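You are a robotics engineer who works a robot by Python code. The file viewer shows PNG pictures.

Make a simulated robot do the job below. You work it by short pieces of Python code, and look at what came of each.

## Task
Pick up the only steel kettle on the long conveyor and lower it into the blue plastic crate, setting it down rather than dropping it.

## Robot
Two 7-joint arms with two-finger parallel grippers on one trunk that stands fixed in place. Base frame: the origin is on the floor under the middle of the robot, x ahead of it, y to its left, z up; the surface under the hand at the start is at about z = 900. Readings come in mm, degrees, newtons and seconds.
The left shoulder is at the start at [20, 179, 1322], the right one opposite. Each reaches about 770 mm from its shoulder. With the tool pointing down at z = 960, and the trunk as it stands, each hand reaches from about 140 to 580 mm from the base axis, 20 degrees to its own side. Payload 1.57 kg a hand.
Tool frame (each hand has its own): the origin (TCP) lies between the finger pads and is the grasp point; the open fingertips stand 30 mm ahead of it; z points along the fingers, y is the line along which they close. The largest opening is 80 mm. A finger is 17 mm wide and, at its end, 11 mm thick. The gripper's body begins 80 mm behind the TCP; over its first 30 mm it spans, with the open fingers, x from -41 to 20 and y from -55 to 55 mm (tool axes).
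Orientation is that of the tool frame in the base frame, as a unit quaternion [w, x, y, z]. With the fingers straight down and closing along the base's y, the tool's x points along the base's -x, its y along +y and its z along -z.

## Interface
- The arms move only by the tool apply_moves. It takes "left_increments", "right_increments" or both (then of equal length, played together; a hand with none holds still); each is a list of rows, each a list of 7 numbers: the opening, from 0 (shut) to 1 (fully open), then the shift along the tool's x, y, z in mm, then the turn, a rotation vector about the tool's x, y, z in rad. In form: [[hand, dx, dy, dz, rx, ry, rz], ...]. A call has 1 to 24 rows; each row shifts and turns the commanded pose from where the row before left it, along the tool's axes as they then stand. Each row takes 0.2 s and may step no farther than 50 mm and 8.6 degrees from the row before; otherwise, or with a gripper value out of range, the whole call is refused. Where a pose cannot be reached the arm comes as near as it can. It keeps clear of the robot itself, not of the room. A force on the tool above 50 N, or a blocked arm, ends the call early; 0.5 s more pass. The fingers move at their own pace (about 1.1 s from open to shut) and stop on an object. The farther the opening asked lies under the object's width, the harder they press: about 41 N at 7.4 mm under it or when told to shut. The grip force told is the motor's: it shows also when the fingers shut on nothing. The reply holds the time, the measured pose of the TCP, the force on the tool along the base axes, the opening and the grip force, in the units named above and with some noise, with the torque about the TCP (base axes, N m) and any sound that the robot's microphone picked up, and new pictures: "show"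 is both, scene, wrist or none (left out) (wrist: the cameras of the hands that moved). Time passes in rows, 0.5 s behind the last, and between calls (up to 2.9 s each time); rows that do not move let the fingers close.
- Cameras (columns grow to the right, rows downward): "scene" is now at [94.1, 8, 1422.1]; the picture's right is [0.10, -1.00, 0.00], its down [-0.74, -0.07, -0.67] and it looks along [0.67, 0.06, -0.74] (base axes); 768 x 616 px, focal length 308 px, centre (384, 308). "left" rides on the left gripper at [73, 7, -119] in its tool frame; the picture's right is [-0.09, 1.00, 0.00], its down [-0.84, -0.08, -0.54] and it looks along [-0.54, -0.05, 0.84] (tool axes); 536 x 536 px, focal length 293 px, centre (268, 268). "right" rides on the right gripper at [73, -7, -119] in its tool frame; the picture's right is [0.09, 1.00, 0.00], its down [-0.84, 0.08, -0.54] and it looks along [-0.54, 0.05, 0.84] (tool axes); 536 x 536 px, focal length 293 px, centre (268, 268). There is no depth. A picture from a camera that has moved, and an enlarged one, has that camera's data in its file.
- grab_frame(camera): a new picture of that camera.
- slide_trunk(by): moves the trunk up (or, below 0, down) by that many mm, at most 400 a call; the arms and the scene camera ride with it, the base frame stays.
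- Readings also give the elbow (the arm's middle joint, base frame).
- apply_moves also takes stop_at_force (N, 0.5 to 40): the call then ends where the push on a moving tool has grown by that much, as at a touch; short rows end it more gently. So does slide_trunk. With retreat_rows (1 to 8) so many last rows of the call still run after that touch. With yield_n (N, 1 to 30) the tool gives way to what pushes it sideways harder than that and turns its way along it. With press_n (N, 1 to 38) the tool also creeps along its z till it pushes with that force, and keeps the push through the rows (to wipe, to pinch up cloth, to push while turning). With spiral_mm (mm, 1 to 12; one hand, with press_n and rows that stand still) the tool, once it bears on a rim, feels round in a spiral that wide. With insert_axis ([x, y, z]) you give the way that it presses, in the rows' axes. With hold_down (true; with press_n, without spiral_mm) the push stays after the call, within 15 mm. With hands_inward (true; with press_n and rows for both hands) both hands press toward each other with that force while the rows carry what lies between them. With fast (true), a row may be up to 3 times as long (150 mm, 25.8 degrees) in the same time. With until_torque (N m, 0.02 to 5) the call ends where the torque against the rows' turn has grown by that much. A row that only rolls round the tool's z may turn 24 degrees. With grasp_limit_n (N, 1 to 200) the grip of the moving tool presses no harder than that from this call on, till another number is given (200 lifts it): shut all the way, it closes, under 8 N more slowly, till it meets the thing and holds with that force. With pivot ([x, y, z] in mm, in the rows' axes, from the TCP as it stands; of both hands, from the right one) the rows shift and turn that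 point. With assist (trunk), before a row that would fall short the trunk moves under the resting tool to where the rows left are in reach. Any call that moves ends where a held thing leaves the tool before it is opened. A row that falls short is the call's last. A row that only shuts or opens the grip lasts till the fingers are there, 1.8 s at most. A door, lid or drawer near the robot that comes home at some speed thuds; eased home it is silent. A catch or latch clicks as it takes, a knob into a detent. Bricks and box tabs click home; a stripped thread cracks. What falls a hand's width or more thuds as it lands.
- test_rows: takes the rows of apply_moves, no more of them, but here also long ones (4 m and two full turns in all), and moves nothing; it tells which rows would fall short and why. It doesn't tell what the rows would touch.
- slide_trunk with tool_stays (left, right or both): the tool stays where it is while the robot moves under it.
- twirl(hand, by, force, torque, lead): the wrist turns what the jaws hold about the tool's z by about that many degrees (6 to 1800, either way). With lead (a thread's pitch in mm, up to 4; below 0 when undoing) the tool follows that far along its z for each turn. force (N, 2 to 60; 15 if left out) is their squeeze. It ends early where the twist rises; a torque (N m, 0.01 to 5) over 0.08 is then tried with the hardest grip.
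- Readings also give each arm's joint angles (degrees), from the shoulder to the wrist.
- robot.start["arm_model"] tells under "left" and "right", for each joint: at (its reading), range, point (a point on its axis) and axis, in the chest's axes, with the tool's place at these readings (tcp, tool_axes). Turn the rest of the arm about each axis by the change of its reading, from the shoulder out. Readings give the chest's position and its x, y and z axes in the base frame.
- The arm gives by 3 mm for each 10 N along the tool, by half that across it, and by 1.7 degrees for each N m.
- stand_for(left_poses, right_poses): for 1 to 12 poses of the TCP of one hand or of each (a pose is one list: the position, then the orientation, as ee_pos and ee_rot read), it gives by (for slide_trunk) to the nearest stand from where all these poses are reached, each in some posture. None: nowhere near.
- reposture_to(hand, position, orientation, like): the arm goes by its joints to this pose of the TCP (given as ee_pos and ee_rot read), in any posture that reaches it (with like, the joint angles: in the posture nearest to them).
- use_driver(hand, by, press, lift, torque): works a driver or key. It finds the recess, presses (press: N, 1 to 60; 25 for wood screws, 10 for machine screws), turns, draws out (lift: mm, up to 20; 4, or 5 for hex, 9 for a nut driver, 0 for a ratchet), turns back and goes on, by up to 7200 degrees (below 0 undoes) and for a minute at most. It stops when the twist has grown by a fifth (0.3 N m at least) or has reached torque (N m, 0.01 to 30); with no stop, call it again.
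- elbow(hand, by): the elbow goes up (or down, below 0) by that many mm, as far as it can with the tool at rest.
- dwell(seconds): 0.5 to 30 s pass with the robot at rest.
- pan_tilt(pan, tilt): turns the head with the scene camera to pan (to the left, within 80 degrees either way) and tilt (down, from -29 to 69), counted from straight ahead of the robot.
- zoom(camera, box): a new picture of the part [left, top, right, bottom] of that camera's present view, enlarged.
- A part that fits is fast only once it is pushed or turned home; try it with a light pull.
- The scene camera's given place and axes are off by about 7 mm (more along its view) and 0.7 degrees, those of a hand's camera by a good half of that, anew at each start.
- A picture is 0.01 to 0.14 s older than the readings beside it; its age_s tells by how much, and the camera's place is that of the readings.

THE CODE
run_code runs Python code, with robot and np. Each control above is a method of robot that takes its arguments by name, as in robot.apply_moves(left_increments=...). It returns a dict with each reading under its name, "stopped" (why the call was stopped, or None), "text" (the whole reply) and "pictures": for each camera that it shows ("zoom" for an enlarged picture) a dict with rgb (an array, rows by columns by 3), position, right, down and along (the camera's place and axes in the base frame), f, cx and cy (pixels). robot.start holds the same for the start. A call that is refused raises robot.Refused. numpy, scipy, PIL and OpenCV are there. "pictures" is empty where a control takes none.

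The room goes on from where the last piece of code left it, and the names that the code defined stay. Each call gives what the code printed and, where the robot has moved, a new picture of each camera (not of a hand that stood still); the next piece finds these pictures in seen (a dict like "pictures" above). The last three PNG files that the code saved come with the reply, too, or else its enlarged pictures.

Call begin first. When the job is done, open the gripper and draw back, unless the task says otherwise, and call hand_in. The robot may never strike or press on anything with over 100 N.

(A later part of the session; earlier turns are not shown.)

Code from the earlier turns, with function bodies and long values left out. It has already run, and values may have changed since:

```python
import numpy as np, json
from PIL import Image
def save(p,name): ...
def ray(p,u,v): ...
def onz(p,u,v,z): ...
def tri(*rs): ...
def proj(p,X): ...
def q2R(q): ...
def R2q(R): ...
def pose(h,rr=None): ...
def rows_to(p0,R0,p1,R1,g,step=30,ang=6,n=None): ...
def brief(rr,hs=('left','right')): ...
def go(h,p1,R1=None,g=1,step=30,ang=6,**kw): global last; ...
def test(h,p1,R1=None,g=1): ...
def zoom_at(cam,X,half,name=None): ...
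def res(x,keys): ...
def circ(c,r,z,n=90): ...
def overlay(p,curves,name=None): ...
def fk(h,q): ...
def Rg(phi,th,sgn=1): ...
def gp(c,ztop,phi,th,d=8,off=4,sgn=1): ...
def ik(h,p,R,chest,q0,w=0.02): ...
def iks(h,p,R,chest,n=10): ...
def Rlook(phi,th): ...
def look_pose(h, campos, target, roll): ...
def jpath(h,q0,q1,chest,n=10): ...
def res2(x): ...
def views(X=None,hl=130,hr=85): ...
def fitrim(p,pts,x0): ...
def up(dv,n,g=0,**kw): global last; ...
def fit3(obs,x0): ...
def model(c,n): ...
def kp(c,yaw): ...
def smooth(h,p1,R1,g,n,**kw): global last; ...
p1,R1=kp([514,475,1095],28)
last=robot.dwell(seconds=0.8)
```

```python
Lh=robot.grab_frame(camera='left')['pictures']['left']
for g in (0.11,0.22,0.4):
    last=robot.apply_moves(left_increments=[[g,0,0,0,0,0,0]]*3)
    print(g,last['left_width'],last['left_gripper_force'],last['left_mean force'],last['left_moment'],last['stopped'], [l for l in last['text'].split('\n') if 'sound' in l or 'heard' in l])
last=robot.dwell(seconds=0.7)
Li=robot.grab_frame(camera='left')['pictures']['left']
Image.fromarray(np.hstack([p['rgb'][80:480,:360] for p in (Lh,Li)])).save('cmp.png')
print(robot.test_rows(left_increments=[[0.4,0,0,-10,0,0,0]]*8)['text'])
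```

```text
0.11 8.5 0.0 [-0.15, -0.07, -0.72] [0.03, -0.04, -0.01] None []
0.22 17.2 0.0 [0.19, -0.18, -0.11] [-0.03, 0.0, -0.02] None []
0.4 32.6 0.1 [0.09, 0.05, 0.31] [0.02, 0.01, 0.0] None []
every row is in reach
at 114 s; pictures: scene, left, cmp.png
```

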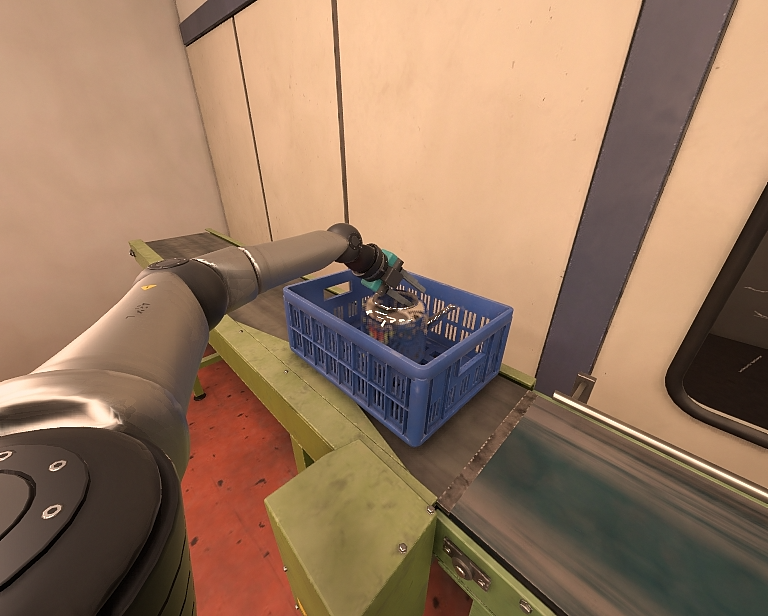

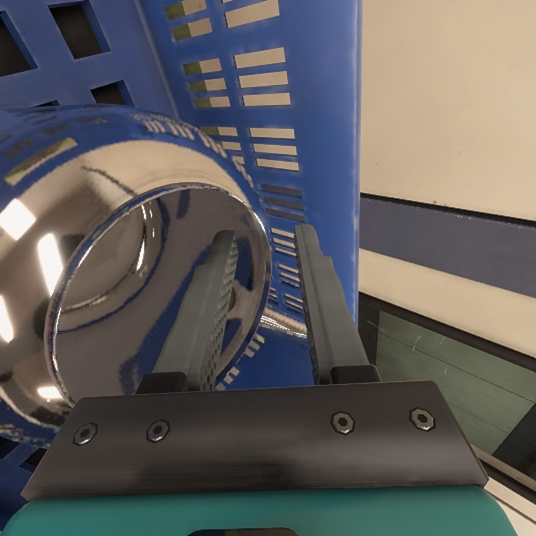

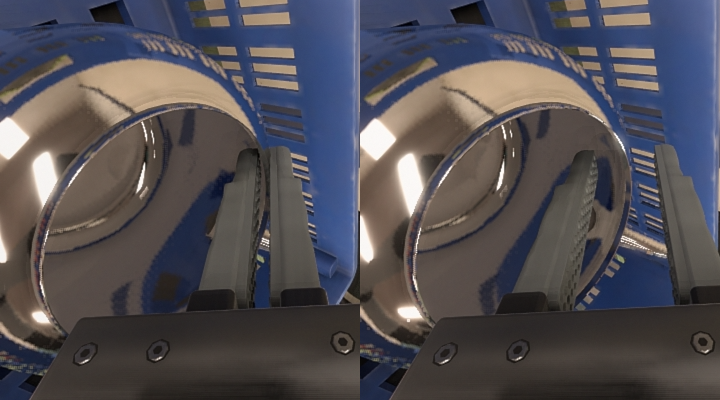

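```python
last=robot.apply_moves(left_increments=[[0.4,0,0,-5,0,0,0]]*12,stop_at_force=3);brief(last,('left',))
if not last['stopped']:
    up([0,0,70],10,g=0.4,stop_at_force=4)
if not last['stopped']:
    p,R=pose('left');smooth('left',p+[-50,0,90],R,1,10)
zs9=zoom_at('scene',[514,475,1030],135,'vs.png')
```

```text
t 116.4 stopped None
  left [513.3, 476.0, 1106.8] [0.324, 0.694, 0.587, 0.263] F [0.0, 0.6, -1.4] M [-0.02, 0.02, 0.01] w 32.6 g 0.2 J [81.3, 81.2, -75.7, 78.4, 101.7, -47.7, -107.7] elb [92.1, 462.3, 1221.4]
t 119.6 stopped None
  left [514.1, 475.3, 1178.1] [0.324, 0.695, 0.586, 0.262] F [-0.2, 0.4, 0.1] M [-0.06, 0.02, 0.03] w 32.6 g 0.0 J [89.0, 78.5, -69.9, 75.4, 97.6, -60.7, -105.0] elb [106.0, 458.6, 1232.5]
t 122.1 stopped None
  left [463.8, 476.5, 1267.3] [0.324, 0.695, 0.586, 0.262] F [0.2, 0.2, -0.4] M [-0.04, -0.03, 0.03] w 80.2 g 0.0 J [98.9, 80.3, -62.2, 78.3, 94.5, -78.1, -101.1] elb [90.0, 462.1, 1247.1]
at 122 s; pictures: scene, left, vs.png
```

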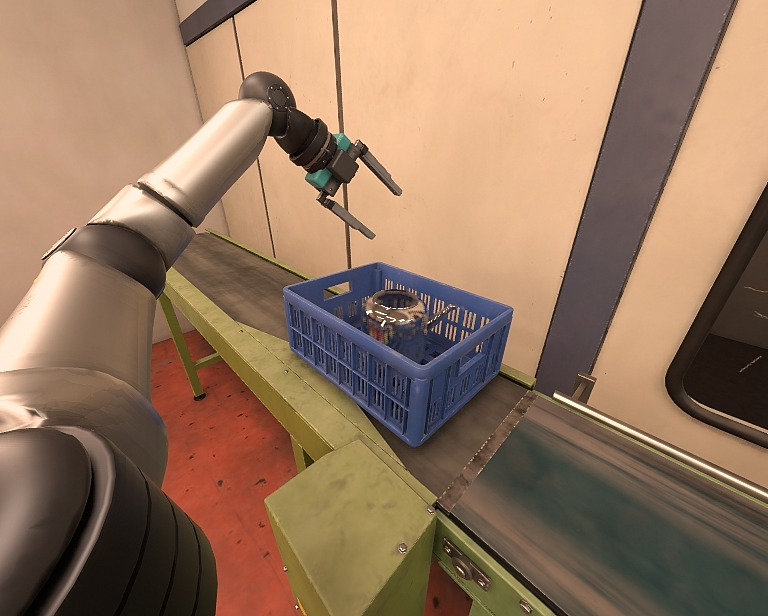

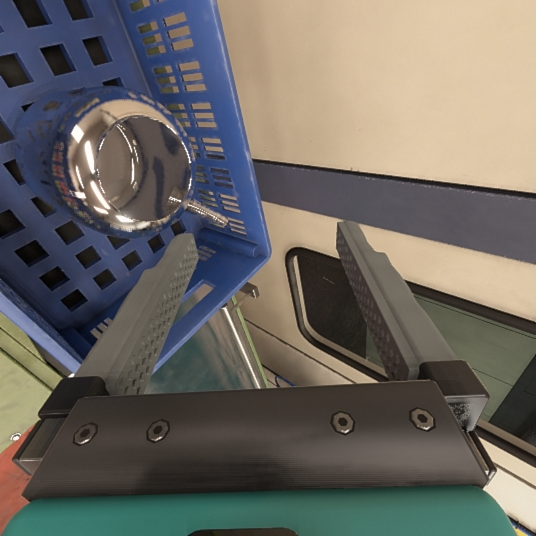

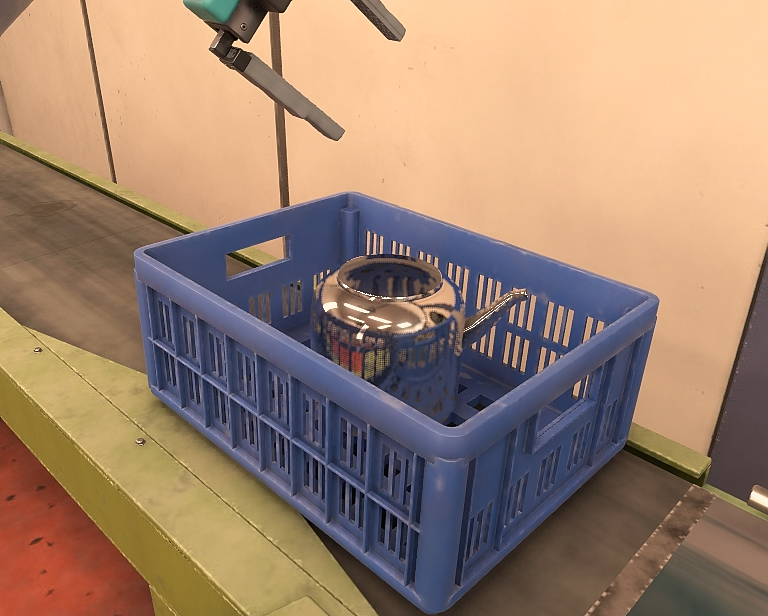

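```python
p,R=pose('right');t=test('right',p+[-30,0,110],R)
if 'every row' in t['text']: smooth('right',p+[-30,0,110],R,1,10)
last=robot.dwell(seconds=2)
zs10=zoom_at('scene',[514,475,1030],135,'vs.png')
print(np.abs(zs10['rgb'].astype(float)-zs9['rgb']).mean())
last=robot.pan_tilt(pan=8,tilt=38);brief(last)
```

```text
every row is in reach
t 124.3 stopped None
  right [333.6, -384.0, 1254.5] [0.379, -0.37, 0.834, 0.155] F [-0.5, 0.4, -0.7] M [0.04, -0.02, 0.03] w 79.8 g 0.0 J [34.0, 119.9, -26.9, 96.5, -24.4, 69.1, 119.8] elb [-33.9, -436.3, 1350.8]
2.1036473834325395
t 127.7 stopped None
  left [463.6, 476.6, 1267.3] [0.324, 0.695, 0.586, 0.262] F [0.3, 0.1, 0.2] M [0.0, 0.02, 0.0] w 80.2 g 0.1 J [98.9, 80.4, -62.1, 78.3, 94.5, -78.0, -101.1] elb [91.1, 464.9, 1248.4]
  right [333.8, -384.2, 1254.4] [0.379, -0.369, 0.834, 0.154] F [0.8, -0.2, 0.2] M [0.0, 0.0, -0.02] w 79.8 g 0.0 J [34.0, 119.9, -27.0, 96.5, -24.4, 69.1, 119.7] elb [-33.9, -436.3, 1350.8]
at 128 s; pictures: scene, right, vs.png
```

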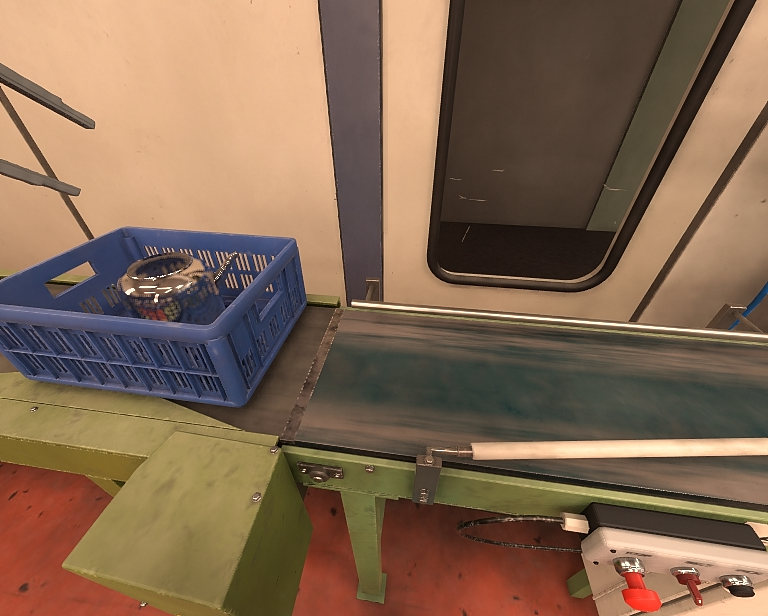

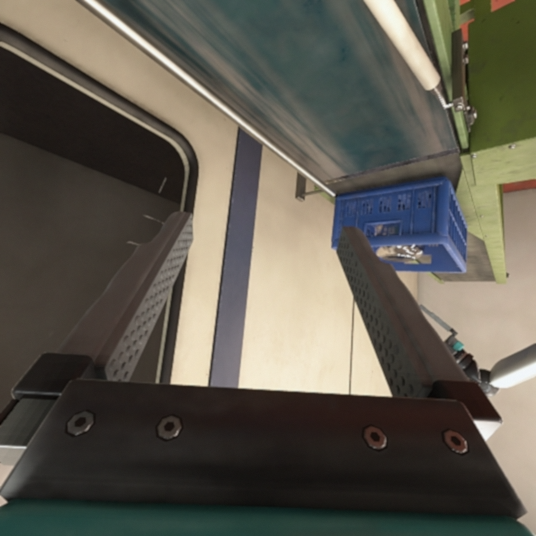

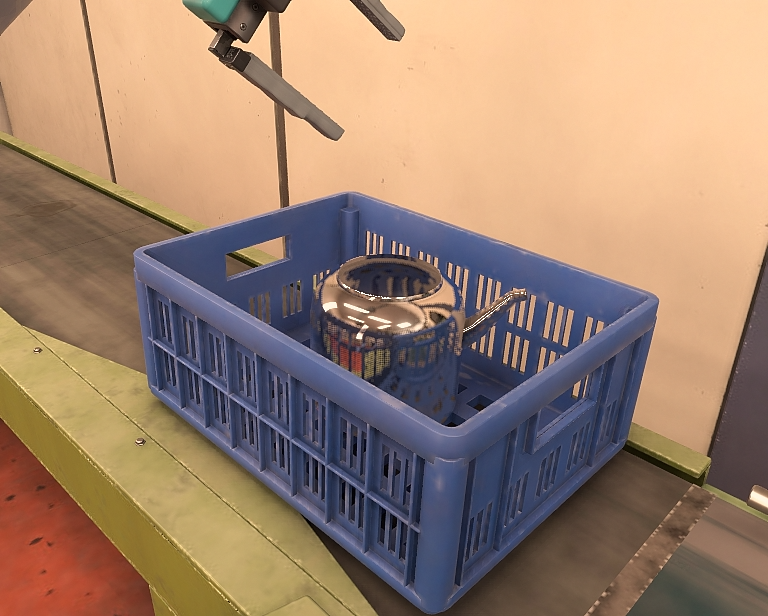

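Request:
hand_in()

```text
Handed in.
```

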